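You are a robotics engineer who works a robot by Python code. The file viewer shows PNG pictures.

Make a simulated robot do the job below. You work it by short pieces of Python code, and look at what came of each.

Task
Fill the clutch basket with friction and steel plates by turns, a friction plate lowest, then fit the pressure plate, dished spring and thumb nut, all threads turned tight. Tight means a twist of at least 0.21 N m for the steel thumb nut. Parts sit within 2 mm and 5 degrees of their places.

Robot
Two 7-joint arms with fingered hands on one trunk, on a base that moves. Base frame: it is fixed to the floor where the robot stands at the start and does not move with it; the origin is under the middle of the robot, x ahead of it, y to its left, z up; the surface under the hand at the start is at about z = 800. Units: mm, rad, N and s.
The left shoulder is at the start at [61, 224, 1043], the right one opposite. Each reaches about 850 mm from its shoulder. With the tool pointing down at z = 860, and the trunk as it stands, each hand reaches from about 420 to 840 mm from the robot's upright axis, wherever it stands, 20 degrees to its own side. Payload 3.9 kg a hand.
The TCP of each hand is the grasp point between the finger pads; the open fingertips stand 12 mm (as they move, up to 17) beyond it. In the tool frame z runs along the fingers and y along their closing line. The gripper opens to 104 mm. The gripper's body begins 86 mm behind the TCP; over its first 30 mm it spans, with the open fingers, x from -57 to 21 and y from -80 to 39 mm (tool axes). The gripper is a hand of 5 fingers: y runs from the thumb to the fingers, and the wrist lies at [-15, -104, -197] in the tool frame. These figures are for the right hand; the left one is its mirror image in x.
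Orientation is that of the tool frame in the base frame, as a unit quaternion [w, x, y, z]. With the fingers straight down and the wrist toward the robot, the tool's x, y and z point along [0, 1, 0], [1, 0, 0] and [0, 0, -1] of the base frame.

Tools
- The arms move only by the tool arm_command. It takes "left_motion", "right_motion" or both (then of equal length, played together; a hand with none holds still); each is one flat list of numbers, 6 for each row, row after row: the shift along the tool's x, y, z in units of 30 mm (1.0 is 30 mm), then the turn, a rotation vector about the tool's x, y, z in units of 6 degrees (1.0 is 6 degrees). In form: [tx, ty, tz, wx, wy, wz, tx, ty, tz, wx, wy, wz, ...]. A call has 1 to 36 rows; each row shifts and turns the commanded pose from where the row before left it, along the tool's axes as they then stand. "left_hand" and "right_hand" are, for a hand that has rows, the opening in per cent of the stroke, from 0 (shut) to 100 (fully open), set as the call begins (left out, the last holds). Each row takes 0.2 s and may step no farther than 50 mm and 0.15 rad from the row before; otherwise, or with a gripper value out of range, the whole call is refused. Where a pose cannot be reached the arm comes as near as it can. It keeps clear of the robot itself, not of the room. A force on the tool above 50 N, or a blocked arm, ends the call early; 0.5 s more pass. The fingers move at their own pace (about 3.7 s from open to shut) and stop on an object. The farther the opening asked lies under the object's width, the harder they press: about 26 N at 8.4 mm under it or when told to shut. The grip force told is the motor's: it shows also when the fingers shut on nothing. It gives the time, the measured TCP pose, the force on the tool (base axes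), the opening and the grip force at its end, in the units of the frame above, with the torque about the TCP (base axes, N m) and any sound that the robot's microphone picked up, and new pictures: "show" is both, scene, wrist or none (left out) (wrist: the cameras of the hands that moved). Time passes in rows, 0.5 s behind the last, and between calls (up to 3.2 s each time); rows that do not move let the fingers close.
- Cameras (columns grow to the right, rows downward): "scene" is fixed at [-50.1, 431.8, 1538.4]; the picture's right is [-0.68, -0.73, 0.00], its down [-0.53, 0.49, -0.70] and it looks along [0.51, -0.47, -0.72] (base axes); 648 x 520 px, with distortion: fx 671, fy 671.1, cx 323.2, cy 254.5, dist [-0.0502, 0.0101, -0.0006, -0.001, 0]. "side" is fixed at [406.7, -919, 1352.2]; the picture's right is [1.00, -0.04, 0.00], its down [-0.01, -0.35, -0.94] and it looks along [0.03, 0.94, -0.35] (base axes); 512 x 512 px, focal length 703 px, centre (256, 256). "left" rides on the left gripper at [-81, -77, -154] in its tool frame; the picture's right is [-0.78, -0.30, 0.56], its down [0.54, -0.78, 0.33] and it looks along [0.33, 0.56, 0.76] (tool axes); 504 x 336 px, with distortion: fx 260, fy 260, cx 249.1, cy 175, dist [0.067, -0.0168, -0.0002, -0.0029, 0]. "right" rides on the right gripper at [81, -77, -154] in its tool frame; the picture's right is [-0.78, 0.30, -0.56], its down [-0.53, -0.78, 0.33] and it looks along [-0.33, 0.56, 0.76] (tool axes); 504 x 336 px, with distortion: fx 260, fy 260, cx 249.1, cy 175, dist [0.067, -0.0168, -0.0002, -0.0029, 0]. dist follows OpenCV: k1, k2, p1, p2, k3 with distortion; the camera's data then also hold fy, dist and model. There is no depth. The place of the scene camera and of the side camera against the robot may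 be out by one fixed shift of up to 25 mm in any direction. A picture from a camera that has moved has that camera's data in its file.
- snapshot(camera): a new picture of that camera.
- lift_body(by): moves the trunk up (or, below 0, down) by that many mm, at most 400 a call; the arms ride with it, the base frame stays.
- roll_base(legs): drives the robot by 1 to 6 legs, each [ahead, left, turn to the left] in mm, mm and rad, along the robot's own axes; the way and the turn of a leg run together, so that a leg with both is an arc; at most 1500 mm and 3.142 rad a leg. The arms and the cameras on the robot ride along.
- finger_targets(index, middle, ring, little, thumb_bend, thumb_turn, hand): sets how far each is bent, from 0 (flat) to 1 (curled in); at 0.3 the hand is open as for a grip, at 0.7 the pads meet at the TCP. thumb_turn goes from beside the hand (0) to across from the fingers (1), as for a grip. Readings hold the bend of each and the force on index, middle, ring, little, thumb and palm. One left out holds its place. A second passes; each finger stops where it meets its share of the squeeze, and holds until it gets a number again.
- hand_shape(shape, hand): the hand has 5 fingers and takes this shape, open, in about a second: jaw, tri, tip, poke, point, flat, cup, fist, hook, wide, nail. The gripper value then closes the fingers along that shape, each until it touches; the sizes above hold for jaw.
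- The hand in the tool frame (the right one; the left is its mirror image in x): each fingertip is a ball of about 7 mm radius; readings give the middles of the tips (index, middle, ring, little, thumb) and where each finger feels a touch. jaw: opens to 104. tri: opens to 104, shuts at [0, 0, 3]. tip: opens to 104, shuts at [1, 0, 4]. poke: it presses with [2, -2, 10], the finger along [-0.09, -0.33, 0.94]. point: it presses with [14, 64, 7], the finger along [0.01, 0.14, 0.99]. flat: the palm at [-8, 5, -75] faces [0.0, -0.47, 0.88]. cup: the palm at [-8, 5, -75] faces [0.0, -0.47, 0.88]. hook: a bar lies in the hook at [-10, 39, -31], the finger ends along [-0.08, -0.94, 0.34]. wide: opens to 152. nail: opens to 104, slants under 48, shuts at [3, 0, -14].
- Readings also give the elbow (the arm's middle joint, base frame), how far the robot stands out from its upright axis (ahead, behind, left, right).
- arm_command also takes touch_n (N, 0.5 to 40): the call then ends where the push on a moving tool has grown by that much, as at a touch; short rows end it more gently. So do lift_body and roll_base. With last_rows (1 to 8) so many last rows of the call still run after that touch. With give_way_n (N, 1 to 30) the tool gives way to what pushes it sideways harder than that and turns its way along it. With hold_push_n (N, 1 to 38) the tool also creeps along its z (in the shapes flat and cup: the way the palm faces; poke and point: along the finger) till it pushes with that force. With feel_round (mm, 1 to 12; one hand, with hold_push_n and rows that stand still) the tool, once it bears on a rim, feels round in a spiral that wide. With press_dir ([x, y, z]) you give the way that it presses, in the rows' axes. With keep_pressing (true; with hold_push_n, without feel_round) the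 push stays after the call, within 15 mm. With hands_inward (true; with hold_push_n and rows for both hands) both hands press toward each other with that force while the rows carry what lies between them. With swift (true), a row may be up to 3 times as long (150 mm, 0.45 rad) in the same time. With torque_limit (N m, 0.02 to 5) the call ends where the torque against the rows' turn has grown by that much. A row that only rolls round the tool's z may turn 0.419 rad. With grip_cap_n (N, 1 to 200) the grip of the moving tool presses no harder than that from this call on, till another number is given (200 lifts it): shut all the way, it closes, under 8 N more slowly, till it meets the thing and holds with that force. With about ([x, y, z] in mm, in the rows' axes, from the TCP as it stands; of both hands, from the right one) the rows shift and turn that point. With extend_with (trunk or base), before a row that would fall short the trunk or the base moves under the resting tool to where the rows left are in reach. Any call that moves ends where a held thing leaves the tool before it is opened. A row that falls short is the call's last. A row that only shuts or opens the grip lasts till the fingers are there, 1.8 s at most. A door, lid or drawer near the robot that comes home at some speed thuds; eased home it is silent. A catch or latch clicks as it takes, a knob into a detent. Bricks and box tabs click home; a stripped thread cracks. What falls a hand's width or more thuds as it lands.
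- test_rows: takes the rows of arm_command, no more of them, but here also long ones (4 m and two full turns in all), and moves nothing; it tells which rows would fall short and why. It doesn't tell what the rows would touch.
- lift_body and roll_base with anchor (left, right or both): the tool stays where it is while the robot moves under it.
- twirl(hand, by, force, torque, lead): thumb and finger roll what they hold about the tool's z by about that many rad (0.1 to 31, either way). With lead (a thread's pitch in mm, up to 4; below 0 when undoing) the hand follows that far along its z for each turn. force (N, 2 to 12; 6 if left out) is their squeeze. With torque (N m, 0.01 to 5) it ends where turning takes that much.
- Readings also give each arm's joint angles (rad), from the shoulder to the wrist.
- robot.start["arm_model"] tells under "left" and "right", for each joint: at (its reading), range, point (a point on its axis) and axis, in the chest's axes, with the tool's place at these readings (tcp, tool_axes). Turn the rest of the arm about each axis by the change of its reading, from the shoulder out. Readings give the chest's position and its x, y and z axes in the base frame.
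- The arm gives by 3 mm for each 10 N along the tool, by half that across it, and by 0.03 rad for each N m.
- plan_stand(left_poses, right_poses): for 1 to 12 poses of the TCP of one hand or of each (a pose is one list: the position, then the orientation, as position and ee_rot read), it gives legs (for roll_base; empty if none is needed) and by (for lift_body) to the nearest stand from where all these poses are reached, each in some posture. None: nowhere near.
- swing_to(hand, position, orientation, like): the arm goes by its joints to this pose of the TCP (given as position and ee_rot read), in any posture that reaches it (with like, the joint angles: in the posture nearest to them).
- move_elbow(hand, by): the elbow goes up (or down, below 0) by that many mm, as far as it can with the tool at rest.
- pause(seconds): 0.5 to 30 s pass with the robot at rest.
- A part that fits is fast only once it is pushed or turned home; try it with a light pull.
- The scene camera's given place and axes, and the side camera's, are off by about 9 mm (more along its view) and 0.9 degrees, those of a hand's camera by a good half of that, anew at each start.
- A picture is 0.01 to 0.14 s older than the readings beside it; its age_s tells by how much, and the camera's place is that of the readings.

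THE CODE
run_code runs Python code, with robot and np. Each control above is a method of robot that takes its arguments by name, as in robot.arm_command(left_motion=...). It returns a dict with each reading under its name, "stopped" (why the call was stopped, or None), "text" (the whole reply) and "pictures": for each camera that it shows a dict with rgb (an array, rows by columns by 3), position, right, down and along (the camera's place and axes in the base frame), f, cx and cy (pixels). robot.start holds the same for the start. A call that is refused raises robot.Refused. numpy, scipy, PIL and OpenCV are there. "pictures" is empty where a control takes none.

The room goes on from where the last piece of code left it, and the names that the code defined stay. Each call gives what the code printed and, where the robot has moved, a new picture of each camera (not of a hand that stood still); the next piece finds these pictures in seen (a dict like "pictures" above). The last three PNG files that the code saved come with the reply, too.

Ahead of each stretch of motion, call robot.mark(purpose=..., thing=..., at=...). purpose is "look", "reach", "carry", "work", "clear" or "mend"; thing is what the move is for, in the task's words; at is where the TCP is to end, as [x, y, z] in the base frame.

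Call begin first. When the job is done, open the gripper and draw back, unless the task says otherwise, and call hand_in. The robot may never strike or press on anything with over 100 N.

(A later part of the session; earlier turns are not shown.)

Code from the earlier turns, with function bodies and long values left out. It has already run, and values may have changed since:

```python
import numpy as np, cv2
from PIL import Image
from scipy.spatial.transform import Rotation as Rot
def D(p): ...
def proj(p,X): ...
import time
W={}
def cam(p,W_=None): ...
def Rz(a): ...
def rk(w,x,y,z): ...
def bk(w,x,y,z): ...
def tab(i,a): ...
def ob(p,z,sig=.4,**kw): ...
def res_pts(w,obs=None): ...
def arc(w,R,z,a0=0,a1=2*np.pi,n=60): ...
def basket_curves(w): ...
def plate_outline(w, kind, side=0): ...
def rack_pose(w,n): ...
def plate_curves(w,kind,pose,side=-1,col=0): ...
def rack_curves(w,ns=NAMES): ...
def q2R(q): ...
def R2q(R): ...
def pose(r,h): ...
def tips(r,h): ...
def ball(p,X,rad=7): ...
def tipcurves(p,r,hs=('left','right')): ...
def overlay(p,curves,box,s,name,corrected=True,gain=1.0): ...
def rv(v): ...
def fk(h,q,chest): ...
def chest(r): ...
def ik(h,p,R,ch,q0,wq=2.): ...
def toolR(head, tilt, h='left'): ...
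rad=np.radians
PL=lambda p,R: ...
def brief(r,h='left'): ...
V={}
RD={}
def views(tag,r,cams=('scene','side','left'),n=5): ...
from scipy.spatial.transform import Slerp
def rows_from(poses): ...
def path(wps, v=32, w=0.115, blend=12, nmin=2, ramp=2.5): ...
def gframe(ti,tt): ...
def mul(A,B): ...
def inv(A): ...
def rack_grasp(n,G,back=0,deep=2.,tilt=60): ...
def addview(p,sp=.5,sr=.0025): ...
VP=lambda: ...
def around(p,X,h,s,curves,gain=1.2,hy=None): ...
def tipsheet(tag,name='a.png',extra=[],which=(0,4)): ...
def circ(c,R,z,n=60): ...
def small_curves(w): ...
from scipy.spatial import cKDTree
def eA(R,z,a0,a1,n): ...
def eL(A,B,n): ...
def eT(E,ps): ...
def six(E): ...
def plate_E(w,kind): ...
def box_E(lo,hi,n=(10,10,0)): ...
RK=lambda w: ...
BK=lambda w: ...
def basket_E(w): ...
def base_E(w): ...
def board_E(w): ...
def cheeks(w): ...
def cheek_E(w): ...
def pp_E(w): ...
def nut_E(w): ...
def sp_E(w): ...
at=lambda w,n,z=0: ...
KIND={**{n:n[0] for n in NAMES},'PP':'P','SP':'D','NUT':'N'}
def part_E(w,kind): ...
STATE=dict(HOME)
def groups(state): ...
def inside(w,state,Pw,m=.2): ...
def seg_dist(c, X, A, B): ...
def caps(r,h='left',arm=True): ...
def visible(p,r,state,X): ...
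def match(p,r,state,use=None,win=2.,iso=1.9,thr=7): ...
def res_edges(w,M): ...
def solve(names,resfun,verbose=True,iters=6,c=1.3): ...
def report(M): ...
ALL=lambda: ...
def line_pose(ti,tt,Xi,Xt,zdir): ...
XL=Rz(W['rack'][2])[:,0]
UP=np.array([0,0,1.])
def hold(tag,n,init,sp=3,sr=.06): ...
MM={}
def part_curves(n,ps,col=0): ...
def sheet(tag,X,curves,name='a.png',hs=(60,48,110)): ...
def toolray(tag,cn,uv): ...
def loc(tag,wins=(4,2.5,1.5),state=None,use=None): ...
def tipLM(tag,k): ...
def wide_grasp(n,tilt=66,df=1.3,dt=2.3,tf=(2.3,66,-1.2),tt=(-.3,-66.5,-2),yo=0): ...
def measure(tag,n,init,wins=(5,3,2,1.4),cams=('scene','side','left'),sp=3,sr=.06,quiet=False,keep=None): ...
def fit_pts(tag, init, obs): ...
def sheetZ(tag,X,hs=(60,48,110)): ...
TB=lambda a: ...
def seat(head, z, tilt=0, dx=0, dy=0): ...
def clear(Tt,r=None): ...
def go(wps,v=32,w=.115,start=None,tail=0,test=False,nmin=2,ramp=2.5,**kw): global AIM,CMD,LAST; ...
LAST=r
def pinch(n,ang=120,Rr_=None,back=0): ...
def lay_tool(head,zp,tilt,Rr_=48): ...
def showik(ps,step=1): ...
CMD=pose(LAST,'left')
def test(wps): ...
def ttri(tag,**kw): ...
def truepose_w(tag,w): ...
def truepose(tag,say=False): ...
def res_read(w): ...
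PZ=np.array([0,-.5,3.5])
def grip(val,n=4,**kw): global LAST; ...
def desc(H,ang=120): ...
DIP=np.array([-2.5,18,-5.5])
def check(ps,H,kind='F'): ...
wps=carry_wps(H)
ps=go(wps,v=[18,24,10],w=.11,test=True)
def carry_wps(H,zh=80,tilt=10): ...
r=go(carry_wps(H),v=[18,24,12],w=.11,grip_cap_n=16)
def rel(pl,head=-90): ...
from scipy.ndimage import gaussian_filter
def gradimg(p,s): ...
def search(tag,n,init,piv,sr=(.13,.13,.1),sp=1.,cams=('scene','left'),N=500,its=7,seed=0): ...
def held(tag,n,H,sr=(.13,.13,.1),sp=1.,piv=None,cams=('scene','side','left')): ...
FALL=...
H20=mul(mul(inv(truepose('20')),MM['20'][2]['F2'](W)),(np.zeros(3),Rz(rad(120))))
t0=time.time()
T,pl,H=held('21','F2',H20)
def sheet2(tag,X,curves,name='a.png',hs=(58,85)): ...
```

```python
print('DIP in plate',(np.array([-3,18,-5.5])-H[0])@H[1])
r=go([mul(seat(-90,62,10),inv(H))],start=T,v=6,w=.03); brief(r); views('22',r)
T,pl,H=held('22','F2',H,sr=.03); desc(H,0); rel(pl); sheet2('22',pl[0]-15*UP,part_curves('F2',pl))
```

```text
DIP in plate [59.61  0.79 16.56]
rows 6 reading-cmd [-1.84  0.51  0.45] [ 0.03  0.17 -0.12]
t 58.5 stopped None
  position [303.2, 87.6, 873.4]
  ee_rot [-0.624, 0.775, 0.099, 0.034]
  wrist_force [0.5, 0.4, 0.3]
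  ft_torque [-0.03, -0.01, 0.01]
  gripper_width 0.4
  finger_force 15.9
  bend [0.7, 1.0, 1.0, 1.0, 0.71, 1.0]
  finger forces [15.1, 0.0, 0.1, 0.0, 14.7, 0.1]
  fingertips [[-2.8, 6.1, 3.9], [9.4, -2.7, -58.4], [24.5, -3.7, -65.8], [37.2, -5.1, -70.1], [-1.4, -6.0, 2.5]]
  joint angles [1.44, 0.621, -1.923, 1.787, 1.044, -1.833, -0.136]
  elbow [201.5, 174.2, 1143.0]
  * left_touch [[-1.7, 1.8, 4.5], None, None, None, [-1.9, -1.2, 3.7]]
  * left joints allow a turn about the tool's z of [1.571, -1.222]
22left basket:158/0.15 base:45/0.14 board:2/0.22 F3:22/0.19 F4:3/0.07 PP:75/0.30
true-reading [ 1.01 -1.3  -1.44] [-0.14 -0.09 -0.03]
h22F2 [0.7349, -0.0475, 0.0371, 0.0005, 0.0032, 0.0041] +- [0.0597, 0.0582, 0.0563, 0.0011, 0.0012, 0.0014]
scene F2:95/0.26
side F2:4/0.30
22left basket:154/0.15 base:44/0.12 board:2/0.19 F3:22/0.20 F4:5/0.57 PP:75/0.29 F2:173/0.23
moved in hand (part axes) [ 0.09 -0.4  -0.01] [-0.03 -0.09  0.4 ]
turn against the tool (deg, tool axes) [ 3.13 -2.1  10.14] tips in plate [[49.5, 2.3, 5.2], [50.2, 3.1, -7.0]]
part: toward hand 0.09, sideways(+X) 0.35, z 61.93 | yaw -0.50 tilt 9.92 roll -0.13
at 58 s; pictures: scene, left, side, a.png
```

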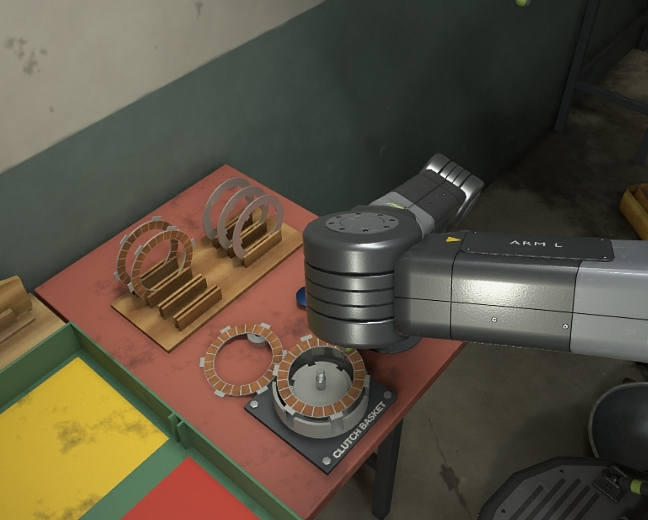

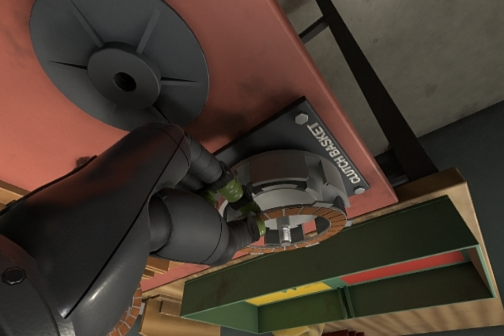

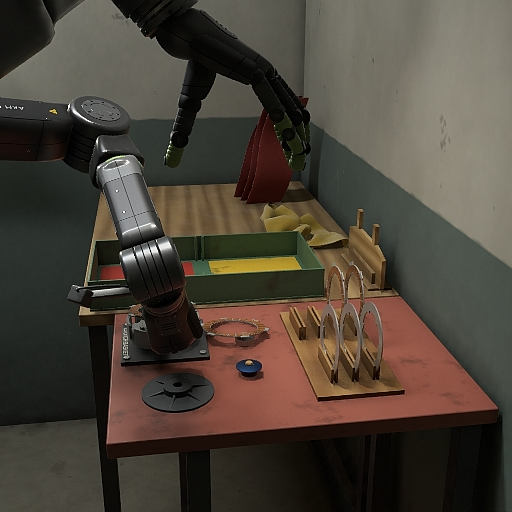

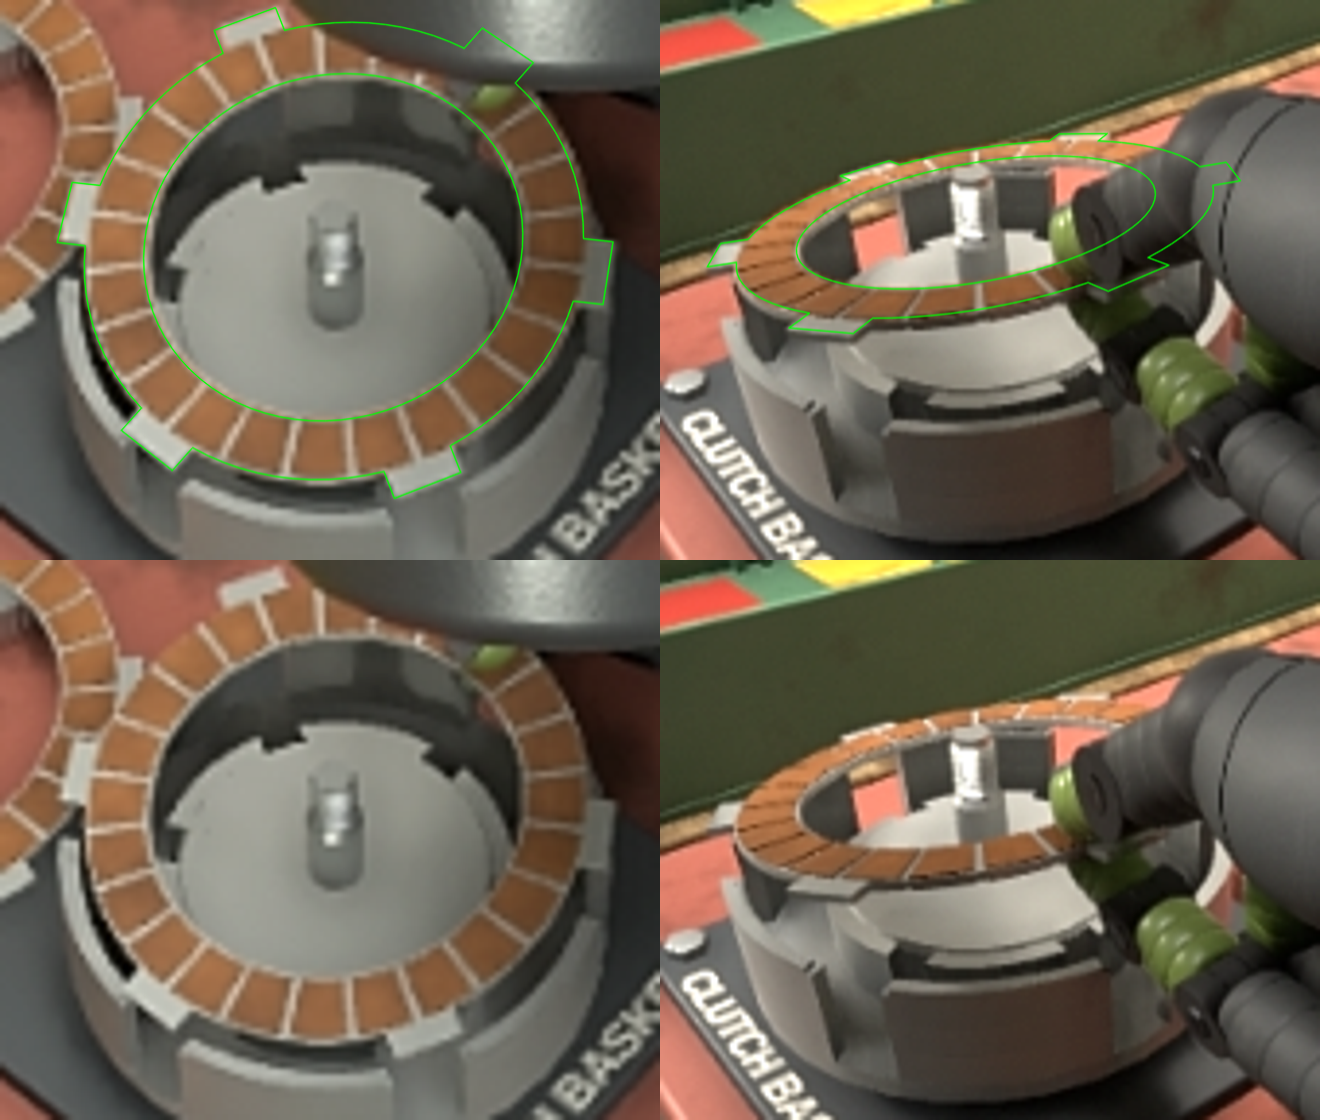

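```python
r=go([mul(seat(-90,43,9.5,dx=0,dy=.25),inv(H))],start=T,v=3,touch_n=4,tail=1); brief(r); views('23',r)
T,pl,H=held('23','F2',H,sr=.05); desc(H,0); rel(pl); sheet2('23',pl[0]-5*UP,part_curves('F2',pl))
```

```text
rows 10 reading-cmd [-0.4  -1.28 -0.03] [-0.21 -0.    0.06]
t 60.7 stopped None
  position [305.0, 85.9, 853.6]
  ee_rot [-0.625, 0.773, 0.105, 0.032]
  wrist_force [0.0, 0.0, -0.4]
  ft_torque [0.02, -0.04, -0.01]
  gripper_width 0.4
  finger_force 15.8
  bend [0.7, 1.0, 1.0, 1.0, 0.71, 1.0]
  finger forces [15.3, 0.1, 0.0, 0.0, 14.7, 0.0]
  fingertips [[-2.8, 6.1, 3.9], [9.4, -2.7, -58.4], [24.5, -3.7, -65.8], [37.2, -5.1, -70.1], [-1.4, -6.0, 2.5]]
  joint angles [1.4, 0.602, -1.934, 1.74, 1.018, -1.806, -0.126]
  elbow [201.2, 165.6, 1131.5]
  * left_touch [[-3.3, 1.9, 2.6], None, None, None, [-2.5, -1.6, 3.1]]
  * left joints allow a turn about the tool's z of [1.571, -1.222]
23left basket:159/0.14 base:54/0.10 board:1/0.57 F3:16/0.18 F4:4/0.13 PP:77/0.37
true-reading [ 0.    0.75 -1.34] [-0.01 -0.02 -0.08]
h23F2 [0.1942, -0.2865, 0.2883, -0.0007, -0.0017, 0.0013] +- [0.0748, 0.0954, 0.0646, 0.0011, 0.0013, 0.0015]
scene F2:50/0.37
23left basket:150/0.14 base:53/0.09 board:1/0.45 F3:16/0.23 F4:4/0.18 PP:74/0.35 F2:120/0.23
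moved in hand (part axes) [0.36 0.26 0.07] [ 0.76  0.2  -0.  ]
turn against the tool (deg, tool axes) [ 2.95 -2.1   9.37] tips in plate [[49.1, 2.1, 5.3], [49.9, 2.7, -6.9]]
part: toward hand 0.17, sideways(+X) 0.37, z 42.51 | yaw 0.12 tilt 9.81 roll 0.85
at 61 s; pictures: scene, left, side, a.png
```

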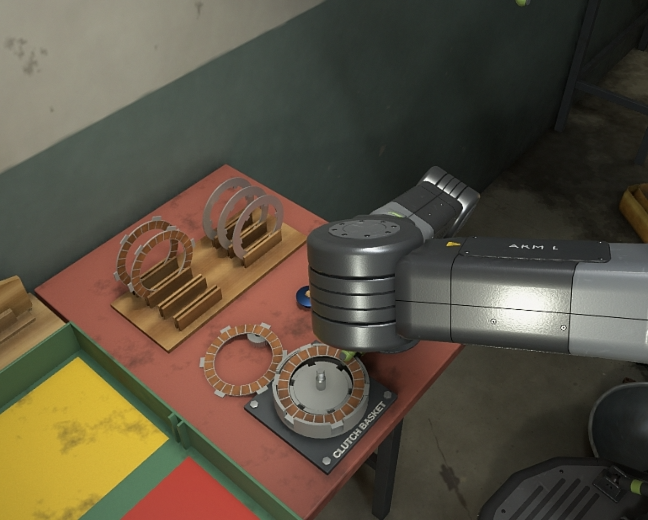

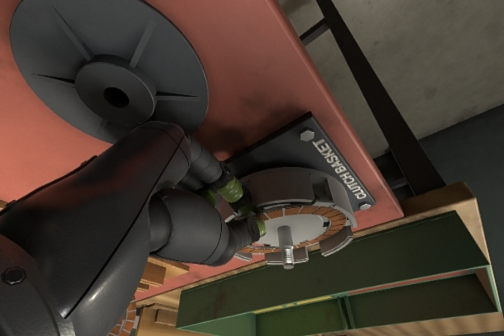

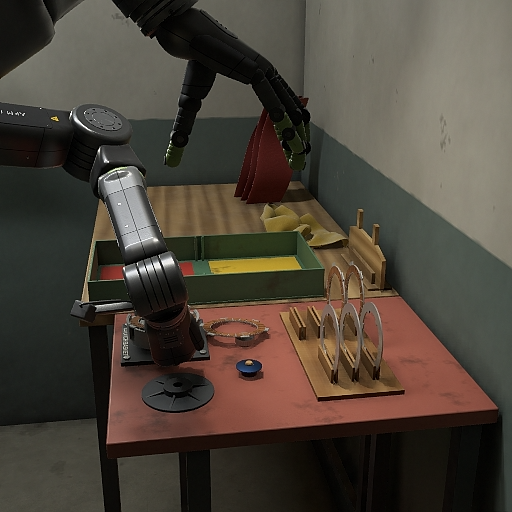

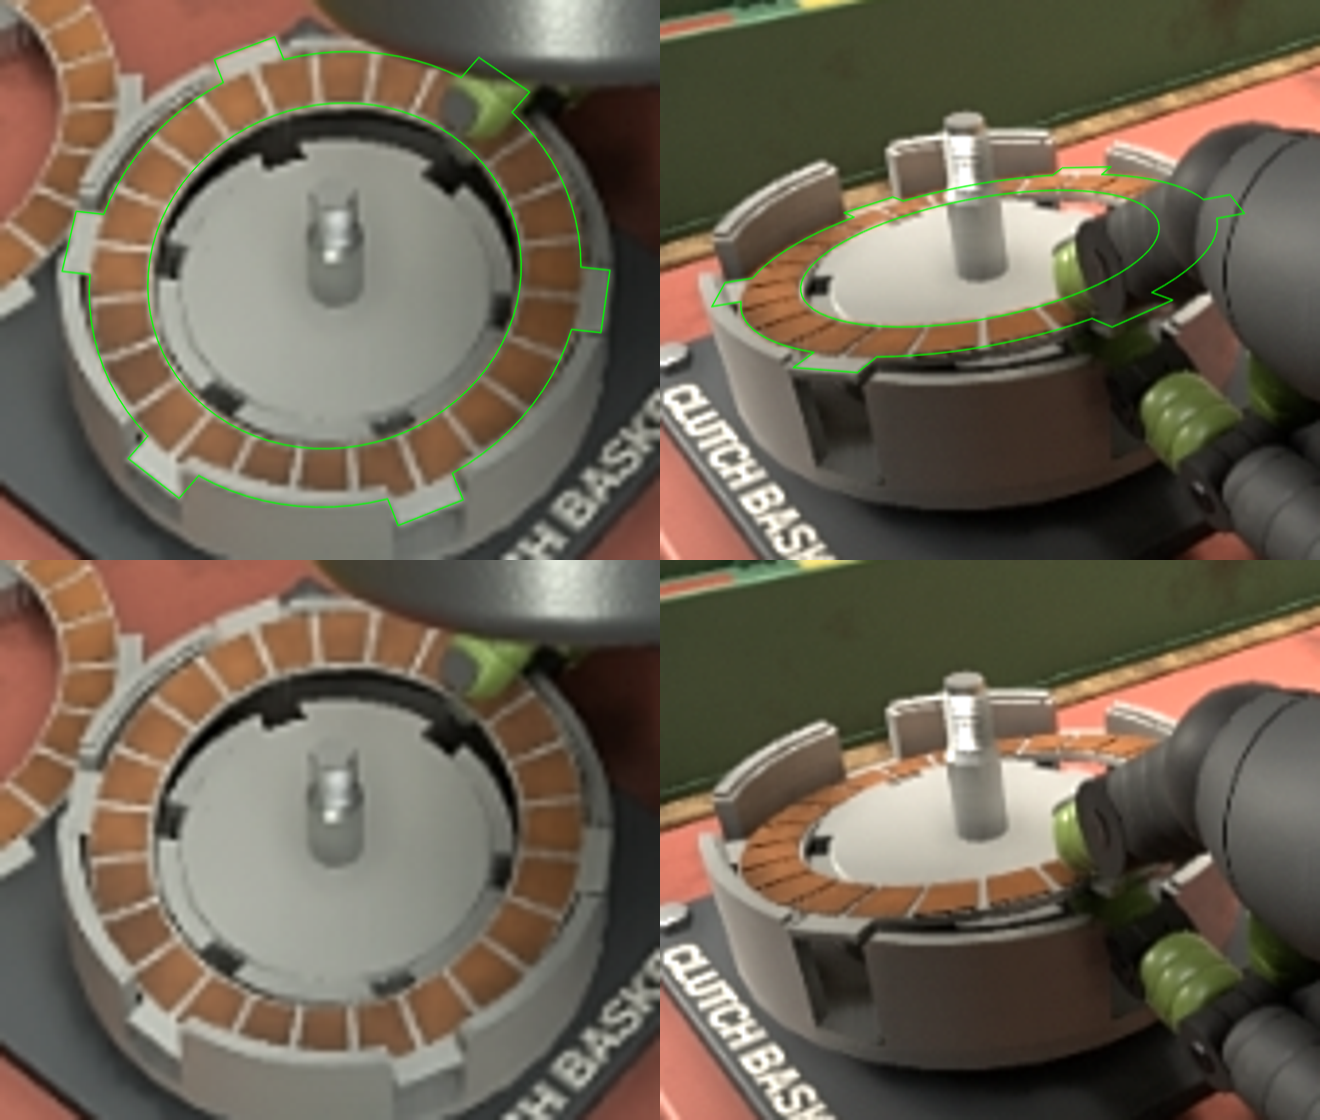

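```python
def go(wps,v=32,w=.115,start=None,tail=0,lead=0,test=False,nmin=2,ramp=2.5,**kw):
    global LAST,AIM,CMD
    s0=start or CMD
    ps=path([s0]+list(wps),v=v,w=w,nmin=nmin,ramp=ramp); rows=[0.]*6*lead+rows_from(ps)+[0.]*6*tail
    if test: print(len(rows)//6,robot.test_rows(left_motion=rows)['text']); return ps
    r=robot.arm_command(left_motion=rows,**kw); LAST=r; AIM=ps[-1]
    CMD=mul(CMD,mul(inv(s0),AIM)); p,R=pose(r,'left')
    print('rows',len(rows)//6,'reading-cmd',p-CMD[0],np.degrees(Rot.from_matrix(R@CMD[1].T).as_rotvec()))
    if r['stopped'] or 'commanded pose is now' in r['text'] or any(k in kw for k in('hold_push_n','give_way_n')): CMD=(p,R)
    return r
XL=Rz(W['bas'][2])[:,0]; YL=Rz(W['bas'][2])[:,1]
F=lambda p:[float(a) for a in p]
out=(CMD[0]-22*YL,CMD[1])
robot.mark(purpose='clear',thing='friction plate',at=F(out[0]))
r=go([out],v=5,lead=1,left_hand=8); brief(r); views('24',r)
def placed(tag,n,z):
    T=loc(tag,state=STATE|{n:lambda w:seat(-90,z)},use=[k for k in list(STATE)+['board','base','basket'] if k!=n]); keep={k:W[k] for k in ('vp_'+tag+'left','vr_'+tag+'left')}
    pl=measure(tag,n,seat(-90,z),keep=keep,wins=(2.5,1.6,1.2),sp=1.5,sr=.03); rel(pl); sheet2(tag,pl[0]+5*UP,part_curves(n,pl)); return T,pl
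T,pl=placed('24','F2',24.5)
```

```text
rows 8 reading-cmd [-0.59 -0.65  0.07] [-0.2  -0.02 -0.1 ]
t 63.6 stopped None
  position [307.5, 64.7, 853.7]
  ee_rot [-0.625, 0.773, 0.104, 0.033]
  wrist_force [0.4, -0.1, -0.2]
  ft_torque [0.0, -0.01, 0.05]
  gripper_width 7.1
  finger_force 0.0
  bend [0.66, 0.95, 0.97, 0.98, 0.67, 1.0]
  finger forces [0.0, 0.0, 0.0, 0.1, 0.0, 0.1]
  fingertips [[-0.6, 11.0, 4.0], [9.4, -4.0, -50.8], [24.8, -6.2, -58.1], [37.5, -8.3, -64.2], [0.0, -12.1, 2.6]]
  joint angles [1.389, 0.543, -1.913, 1.71, 1.035, -1.831, -0.108]
  elbow [208.7, 148.4, 1128.1]
  * left joints allow a turn about the tool's z of [1.571, -1.396]
24left basket:219/0.15 base:52/0.15 board:8/0.29 F3:15/0.34 F4:11/0.21 PP:68/0.19
true-reading [ 0.48 -0.02 -0.71] [0.02 0.05 0.04]
h24F2 [-0.3285, -0.0502, 0.2015, 0.004, -0.0109, -0.0022] +- [0.1015, 0.1187, 0.1087, 0.0025, 0.0029, 0.0024]
scene F2:47/0.31
side F2:4/0.28
24left basket:212/0.14 base:51/0.15 board:6/0.21 F3:16/0.38 F4:11/0.25 PP:65/0.17 F2:26/0.14
part: toward hand 0.01, sideways(+X) -0.33, z 24.70 | yaw -0.13 tilt -0.15 roll 0.65
at 64 s; pictures: scene, left, side, a.png
```

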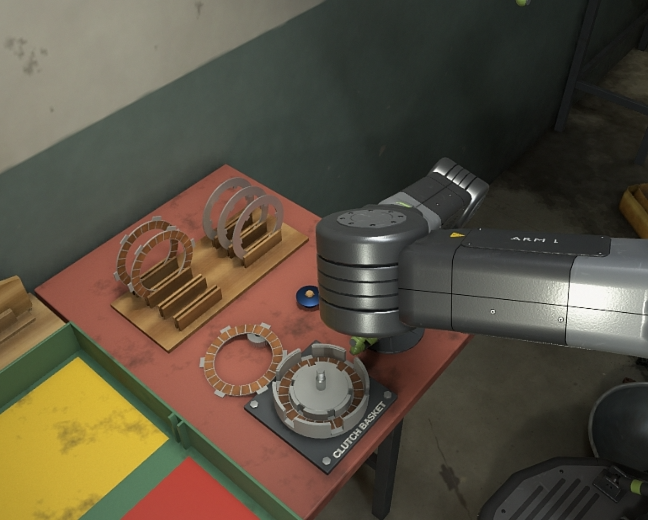

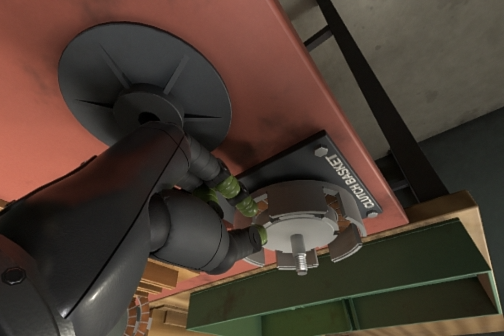

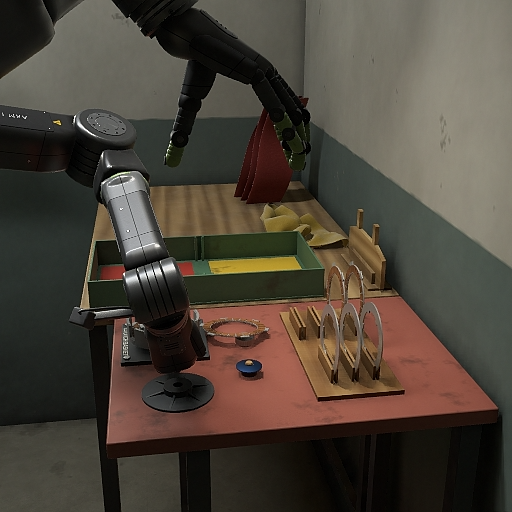

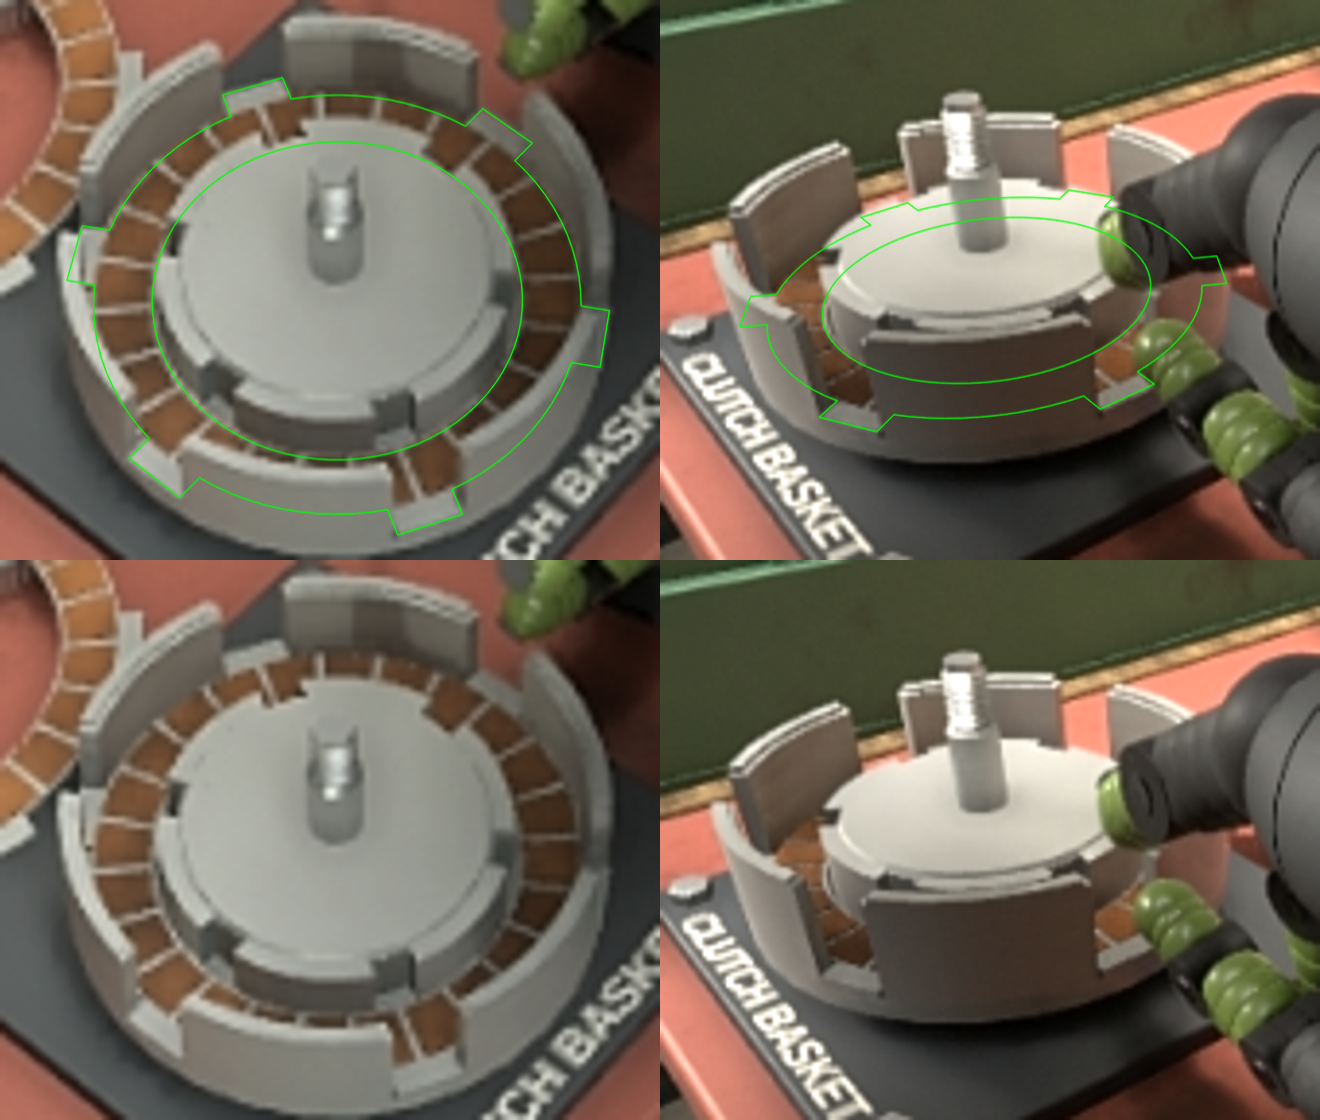

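```python
ZS={'F2':24.6}
def fix(n,pl): 
    loc_=mul(inv(BK(W)),pl); STATE[n]=lambda w:mul(BK(w),loc_)
fix('F2',seat(-90,24.6,dy=-.3))
PZ=np.array([-1,-.5,3.5])
def fetch(n,tag,Rr_=None,cap=16):
    global T,pl,H,r
    g=pinch(n,Rr_=Rr_); g=(g[0]+[.5,.3,.8],g[1]); pre=(g[0]-26*g[1][:,2],g[1]); via=(pre[0]+16*UP-40*XL,pre[1])
    sl=Slerp([0,1],Rot.from_matrix([CMD[1],g[1]]))
    robot.mark(purpose='reach',thing='steel plate' if n[0]=='S' else 'friction plate',at=F(g[0]))
    r=go([(CMD[0]+32*UP-12*YL+8*XL,sl(.08).as_matrix()),via,pre,g],v=[20,30,20,10],w=.125,left_hand=16,grip_cap_n=cap)
    if r['stopped']: brief(r); return False
    views(tag+'a',r,('left',)); T=loc(tag+'a'); c,Rp=rack_pose(W,n); Q=(np.array(r['left_fingertips'])[[0,4]]@T[1].T+T[0]-c)@Rp@Rz(rad(120)); print('tips in plate',Q.round(1).tolist())
    m=Q.mean(0); want=Rr_ or (50 if n[0]=='F' else 45.5)
    if abs(m[0]-want)>2 or abs(m[1])>2.5 or abs(m[2])>2: print('off'); return False
    r=grip(0,2); brief(r); views(tag,r)
    T,pl,H=held(tag,n,mul(inv(T),(c,Rp@Rz(rad(120)))),sr=.02); desc(H,0); return True
ok=fetch('S1','25',Rr_=45.5); print(ok)
```

```text
rows 21 reading-cmd [-1.91 -0.3   0.42] [ 0.35  0.11 -0.12]
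25aleft board:75/0.11 S1:53/0.16 S2:61/0.08 S3:48/0.11
true-reading [ 1.23 -0.59  0.27] [-0.12 -0.04  0.1 ]
tips in plate [[46.1, -0.8, 15.1], [47.8, -1.1, -16.2]]
t 69.6 stopped None
  position [561.6, 4.2, 903.1]
  ee_rot [-0.205, 0.643, 0.72, 0.161]
  wrist_force [0.1, 0.5, -0.3]
  ft_torque [0.03, -0.01, 0.0]
  gripper_width 0.1
  finger_force 15.6
  bend [0.7, 0.96, 0.98, 0.99, 0.69, 1.0]
  finger forces [14.1, 0.0, 0.0, 0.1, 13.8, 0.0]
  fingertips [[-2.1, 2.7, 3.4], [8.7, -2.6, -50.6], [25.3, -6.2, -59.8], [36.1, -6.8, -66.3], [-0.3, -7.5, 2.3]]
  joint angles [1.431, 0.351, -1.623, 1.079, 0.684, -1.374, 0.826]
  elbow [237.1, 92.1, 1140.0]
  * left_mean force [-0.22, -0.06, 0.17]
  * left_touch [[-1.7, -1.7, 4.0], None, None, None, [-0.4, -2.9, 1.9]]
  * right_mean force [-0.27, -0.02, 0.02]
  * left joints allow a turn about the tool's z of [1.222, -0.873]
25left board:75/0.11 S2:44/0.10 S3:42/0.07
true-reading [ 1.41 -0.22 -0.26] [-0.13 -0.    0.1 ]
h25S1 [0.0912, -0.6372, -0.7274, 0.0031, -0.0163, 0.005] +- [0.0518, 0.0785, 0.1095, 0.0036, 0.0022, 0.0011]
scene S1:72/0.07
side S1:26/0.20
25left board:73/0.10 S1:76/0.12 S2:47/0.10 S3:42/0.06
moved in hand (part axes) [ 1.19  0.88 -0.79] [ 0.14  0.78 -0.78]
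turn against the tool (deg, tool axes) [-0.81 -1.02 -0.18] tips in plate [[45.9, 0.6, 4.3], [47.2, -1.2, -5.9]]
True
at 70 s; pictures: scene, left, side
```

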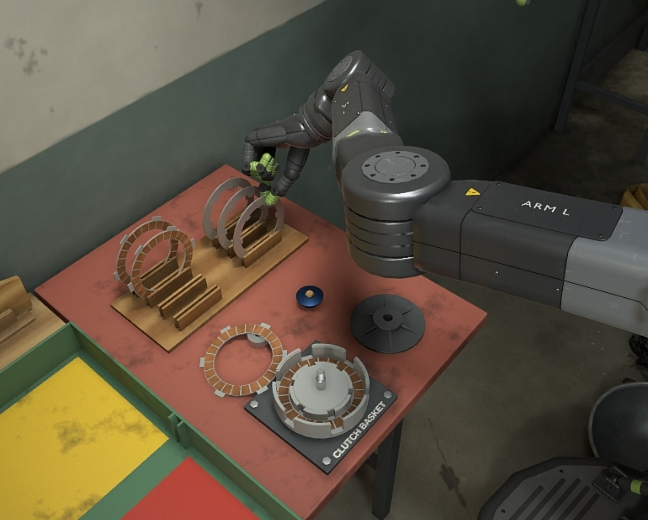

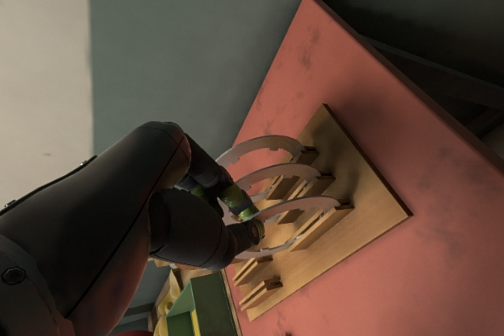

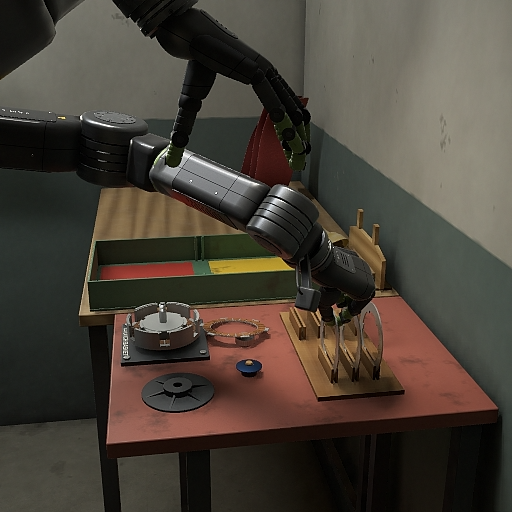

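```python
def expect(H,turn):
    R0=np.c_[[0,0,-1.],[-1,0,0],[0,1,0]]; Rn=rv(np.radians(turn))@R0; pv=(PZ-H[0])@H[1]; return PZ-Rn@pv,Rn
def carry(n,tag,turn,zh=80,tilt=10):
    global T,pl,H,r
    STATE.pop(n); He=expect(H,turn); up=(CMD[0]+32*UP,CMD[1])
    a=mul(up,He); b=seat(-90,zh,tilt); sl=Slerp([0,1],Rot.from_matrix([a[1],b[1]]))
    pw=[(a[0]-30*XL+18*UP,sl(.12).as_matrix()),(b[0]+(108-zh)*UP+24*XL,sl(.95).as_matrix()),b]
    robot.mark(purpose='carry',thing='steel plate' if n[0]=='S' else 'friction plate',at=F(mul(seat(-90,43,tilt),inv(He))[0]))
    r=go([up]+[mul(x,inv(He)) for x in pw],v=[10,18,25,12],w=.11); brief(r); views(tag,r)
    if r['stopped']: return
    T,pl,H=held(tag,n,He); desc(H,0); rel(pl); sheet2(tag,pl[0]-15*UP,part_curves(n,pl))
carry('S1','26',[0,-4,10])
```

```text
rows 23 reading-cmd [-1.17  0.31 -0.38] [ 0.23  0.02 -0.1 ]
t 74.7 stopped None
  position [304.8, 90.1, 886.2]
  ee_rot [-0.645, 0.757, 0.09, 0.044]
  wrist_force [0.4, 0.2, -0.7]
  ft_torque [0.0, 0.02, 0.02]
  gripper_width 0.1
  finger_force 15.9
  bend [0.7, 1.0, 1.0, 1.0, 0.69, 1.0]
  finger forces [14.4, 0.0, 0.0, 0.1, 13.7, 0.0]
  fingertips [[-2.1, 2.7, 3.4], [8.4, -1.7, -58.3], [24.8, -3.8, -65.5], [37.1, -5.5, -71.0], [0.2, -7.0, 1.8]]
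  joint angles [1.517, 0.588, -2.018, 1.798, 1.084, -1.831, -0.117]
  elbow [209.9, 165.0, 1161.2]
  * left_touch [[-1.4, -0.9, 4.6], None, None, None, [-1.1, -1.8, 3.6]]
  * left joints allow a turn about the tool's z of [1.571, -1.222]
26left basket:172/0.13 base:47/0.13 board:4/0.29 F3:24/0.12 F4:2/0.14 PP:79/0.32 SP:5/0.31 F1:8/0.57 F2:34/0.33
true-reading [ 1.12 -0.47 -0.94] [-0.07  0.07  0.12]
h26S1 [-0.1796, 0.1992, -0.1696, -0.002, 0.0009, 0.0042] +- [0.0514, 0.0462, 0.0457, 0.001, 0.0011, 0.0019]
scene S1:136/0.12
26left basket:163/0.12 base:47/0.13 board:4/0.28 F3:24/0.13 F4:2/0.15 PP:77/0.29 SP:4/0.27 F1:7/0.57 F2:31/0.31 S1:148/0.12
moved in hand (part axes) [-0.29 -1.88 -2.07] [ 0.41 -2.86  2.41]
turn against the tool (deg, tool axes) [ 2.66 -1.35  9.69] tips in plate [[46.5, -0.0, 4.2], [47.7, -0.6, -5.8]]
part: toward hand -0.52, sideways(+X) 1.80, z 80.82 | yaw -2.40 tilt 6.97 roll 0.68
at 75 s; pictures: scene, left, side, a.png
```

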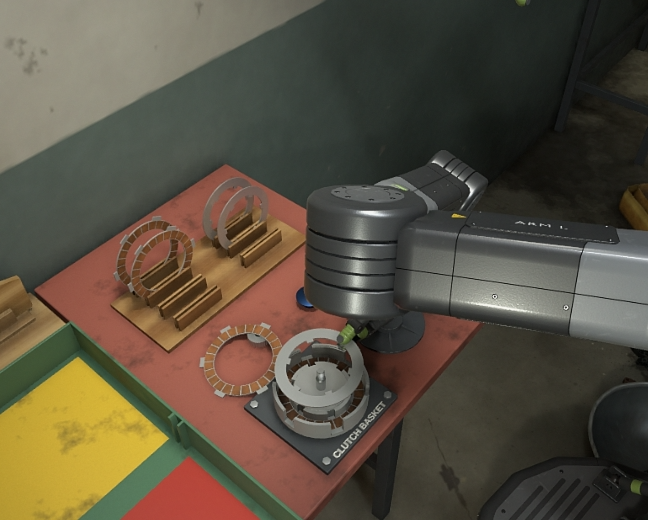

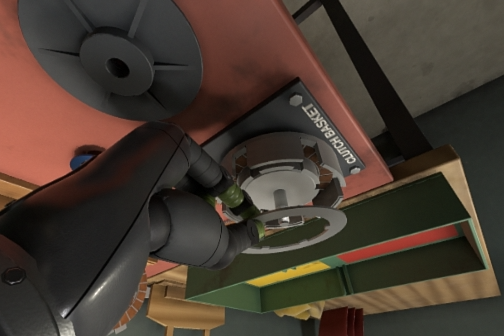

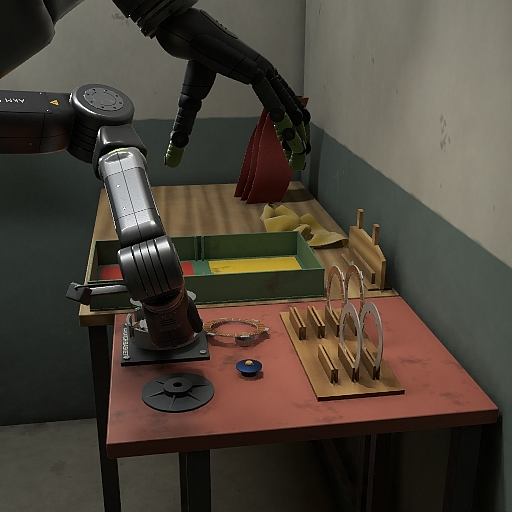

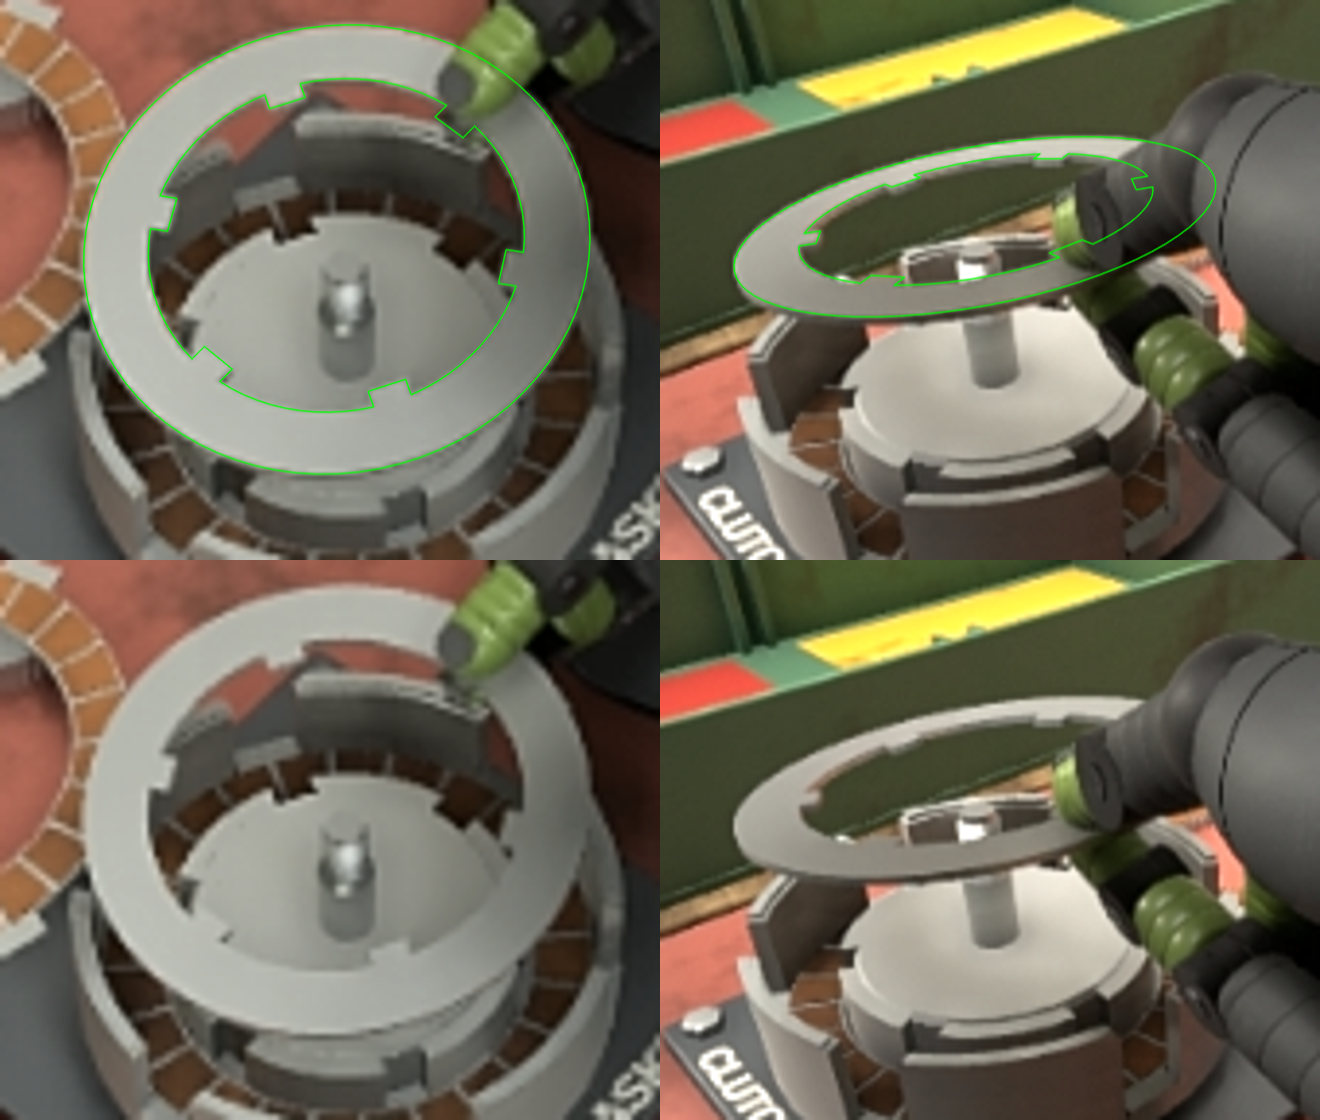

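```python
def seat(head,z,tilt=0,dx=0,dy=0,roll=0,yaw=0):
    a=W['bas'][2]+rad(head); R0=Rz(a+rad(yaw))@np.diag([1,-1,-1.])
    return bk(W,0,0,z)+Rz(a)@[dx,dy,0],R0@rv([0,rad(tilt),0])@rv([rad(roll),0,0])
def to(*a,**k): return mul(seat(-90,*a,**k),inv(H))
def look(tag,n,sr=.04):
    global T,pl,H
    brief(LAST); views(tag,LAST); T,pl,H=held(tag,n,H,sr=sr); desc(H,0); rel(pl); sheet2(tag,pl[0]-5*UP,part_curves(n,pl))
r=go([to(62,12.5,dx=-.6,dy=-.8,roll=-1.5),to(49,12.5,dx=-.6,dy=-.4,roll=-1.5)],start=T,v=[6,4],w=.03,touch_n=4); look('27','S1')
```

```text
rows 10 reading-cmd [-2.86 -0.5  -0.75] [ 0.06 -0.22 -0.08]
t 77.0 stopped None
  position [302.9, 90.0, 858.7]
  ee_rot [-0.607, 0.788, 0.098, 0.019]
  wrist_force [0.5, -0.5, -0.1]
  ft_torque [-0.04, 0.06, -0.03]
  gripper_width 0.1
  finger_force 16.0
  bend [0.7, 1.0, 1.0, 1.0, 0.69, 1.0]
  finger forces [14.2, 0.0, 0.0, 0.0, 13.7, 0.1]
  fingertips [[-2.1, 2.7, 3.4], [8.4, -1.7, -58.3], [24.8, -3.8, -65.5], [37.1, -5.5, -71.0], [0.2, -7.0, 1.8]]
  joint angles [1.473, 0.62, -1.986, 1.761, 1.098, -1.74, -0.14]
  elbow [197.8, 172.1, 1150.6]
  * left_touch [[-0.7, -0.8, 3.2], None, None, None, [-0.7, -2.5, 2.9]]
  * left joints allow a turn about the tool's z of [1.571, -1.396]
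27left basket:161/0.13 base:42/0.19 board:11/0.24 F3:17/0.15 F4:4/0.16 PP:75/0.26 F2:16/0.54
true-reading [ 1.87 -0.38  0.18] [ 0.05  0.02 -0.03]
h27S1 [-0.0801, 0.1062, 0.0049, -0.0043, -0.0012, 0.0112] +- [0.0567, 0.0478, 0.0481, 0.001, 0.0013, 0.0017]
scene S1:115/0.13
side S1:4/0.56
27left basket:161/0.12 base:41/0.19 board:12/0.23 F3:17/0.20 F4:3/0.16 PP:74/0.28 F2:14/0.41 S1:113/0.12
moved in hand (part axes) [-0.04 -0.2   0.1 ] [0.   0.09 0.37]
turn against the tool (deg, tool axes) [ 2.54 -0.99  9.69] tips in plate [[46.5, -0.1, 4.2], [47.7, -0.7, -5.8]]
part: toward hand 0.05, sideways(+X) -1.01, z 49.55 | yaw -0.57 tilt 12.67 roll -1.10
at 77 s; pictures: scene, left, side, a.png
```

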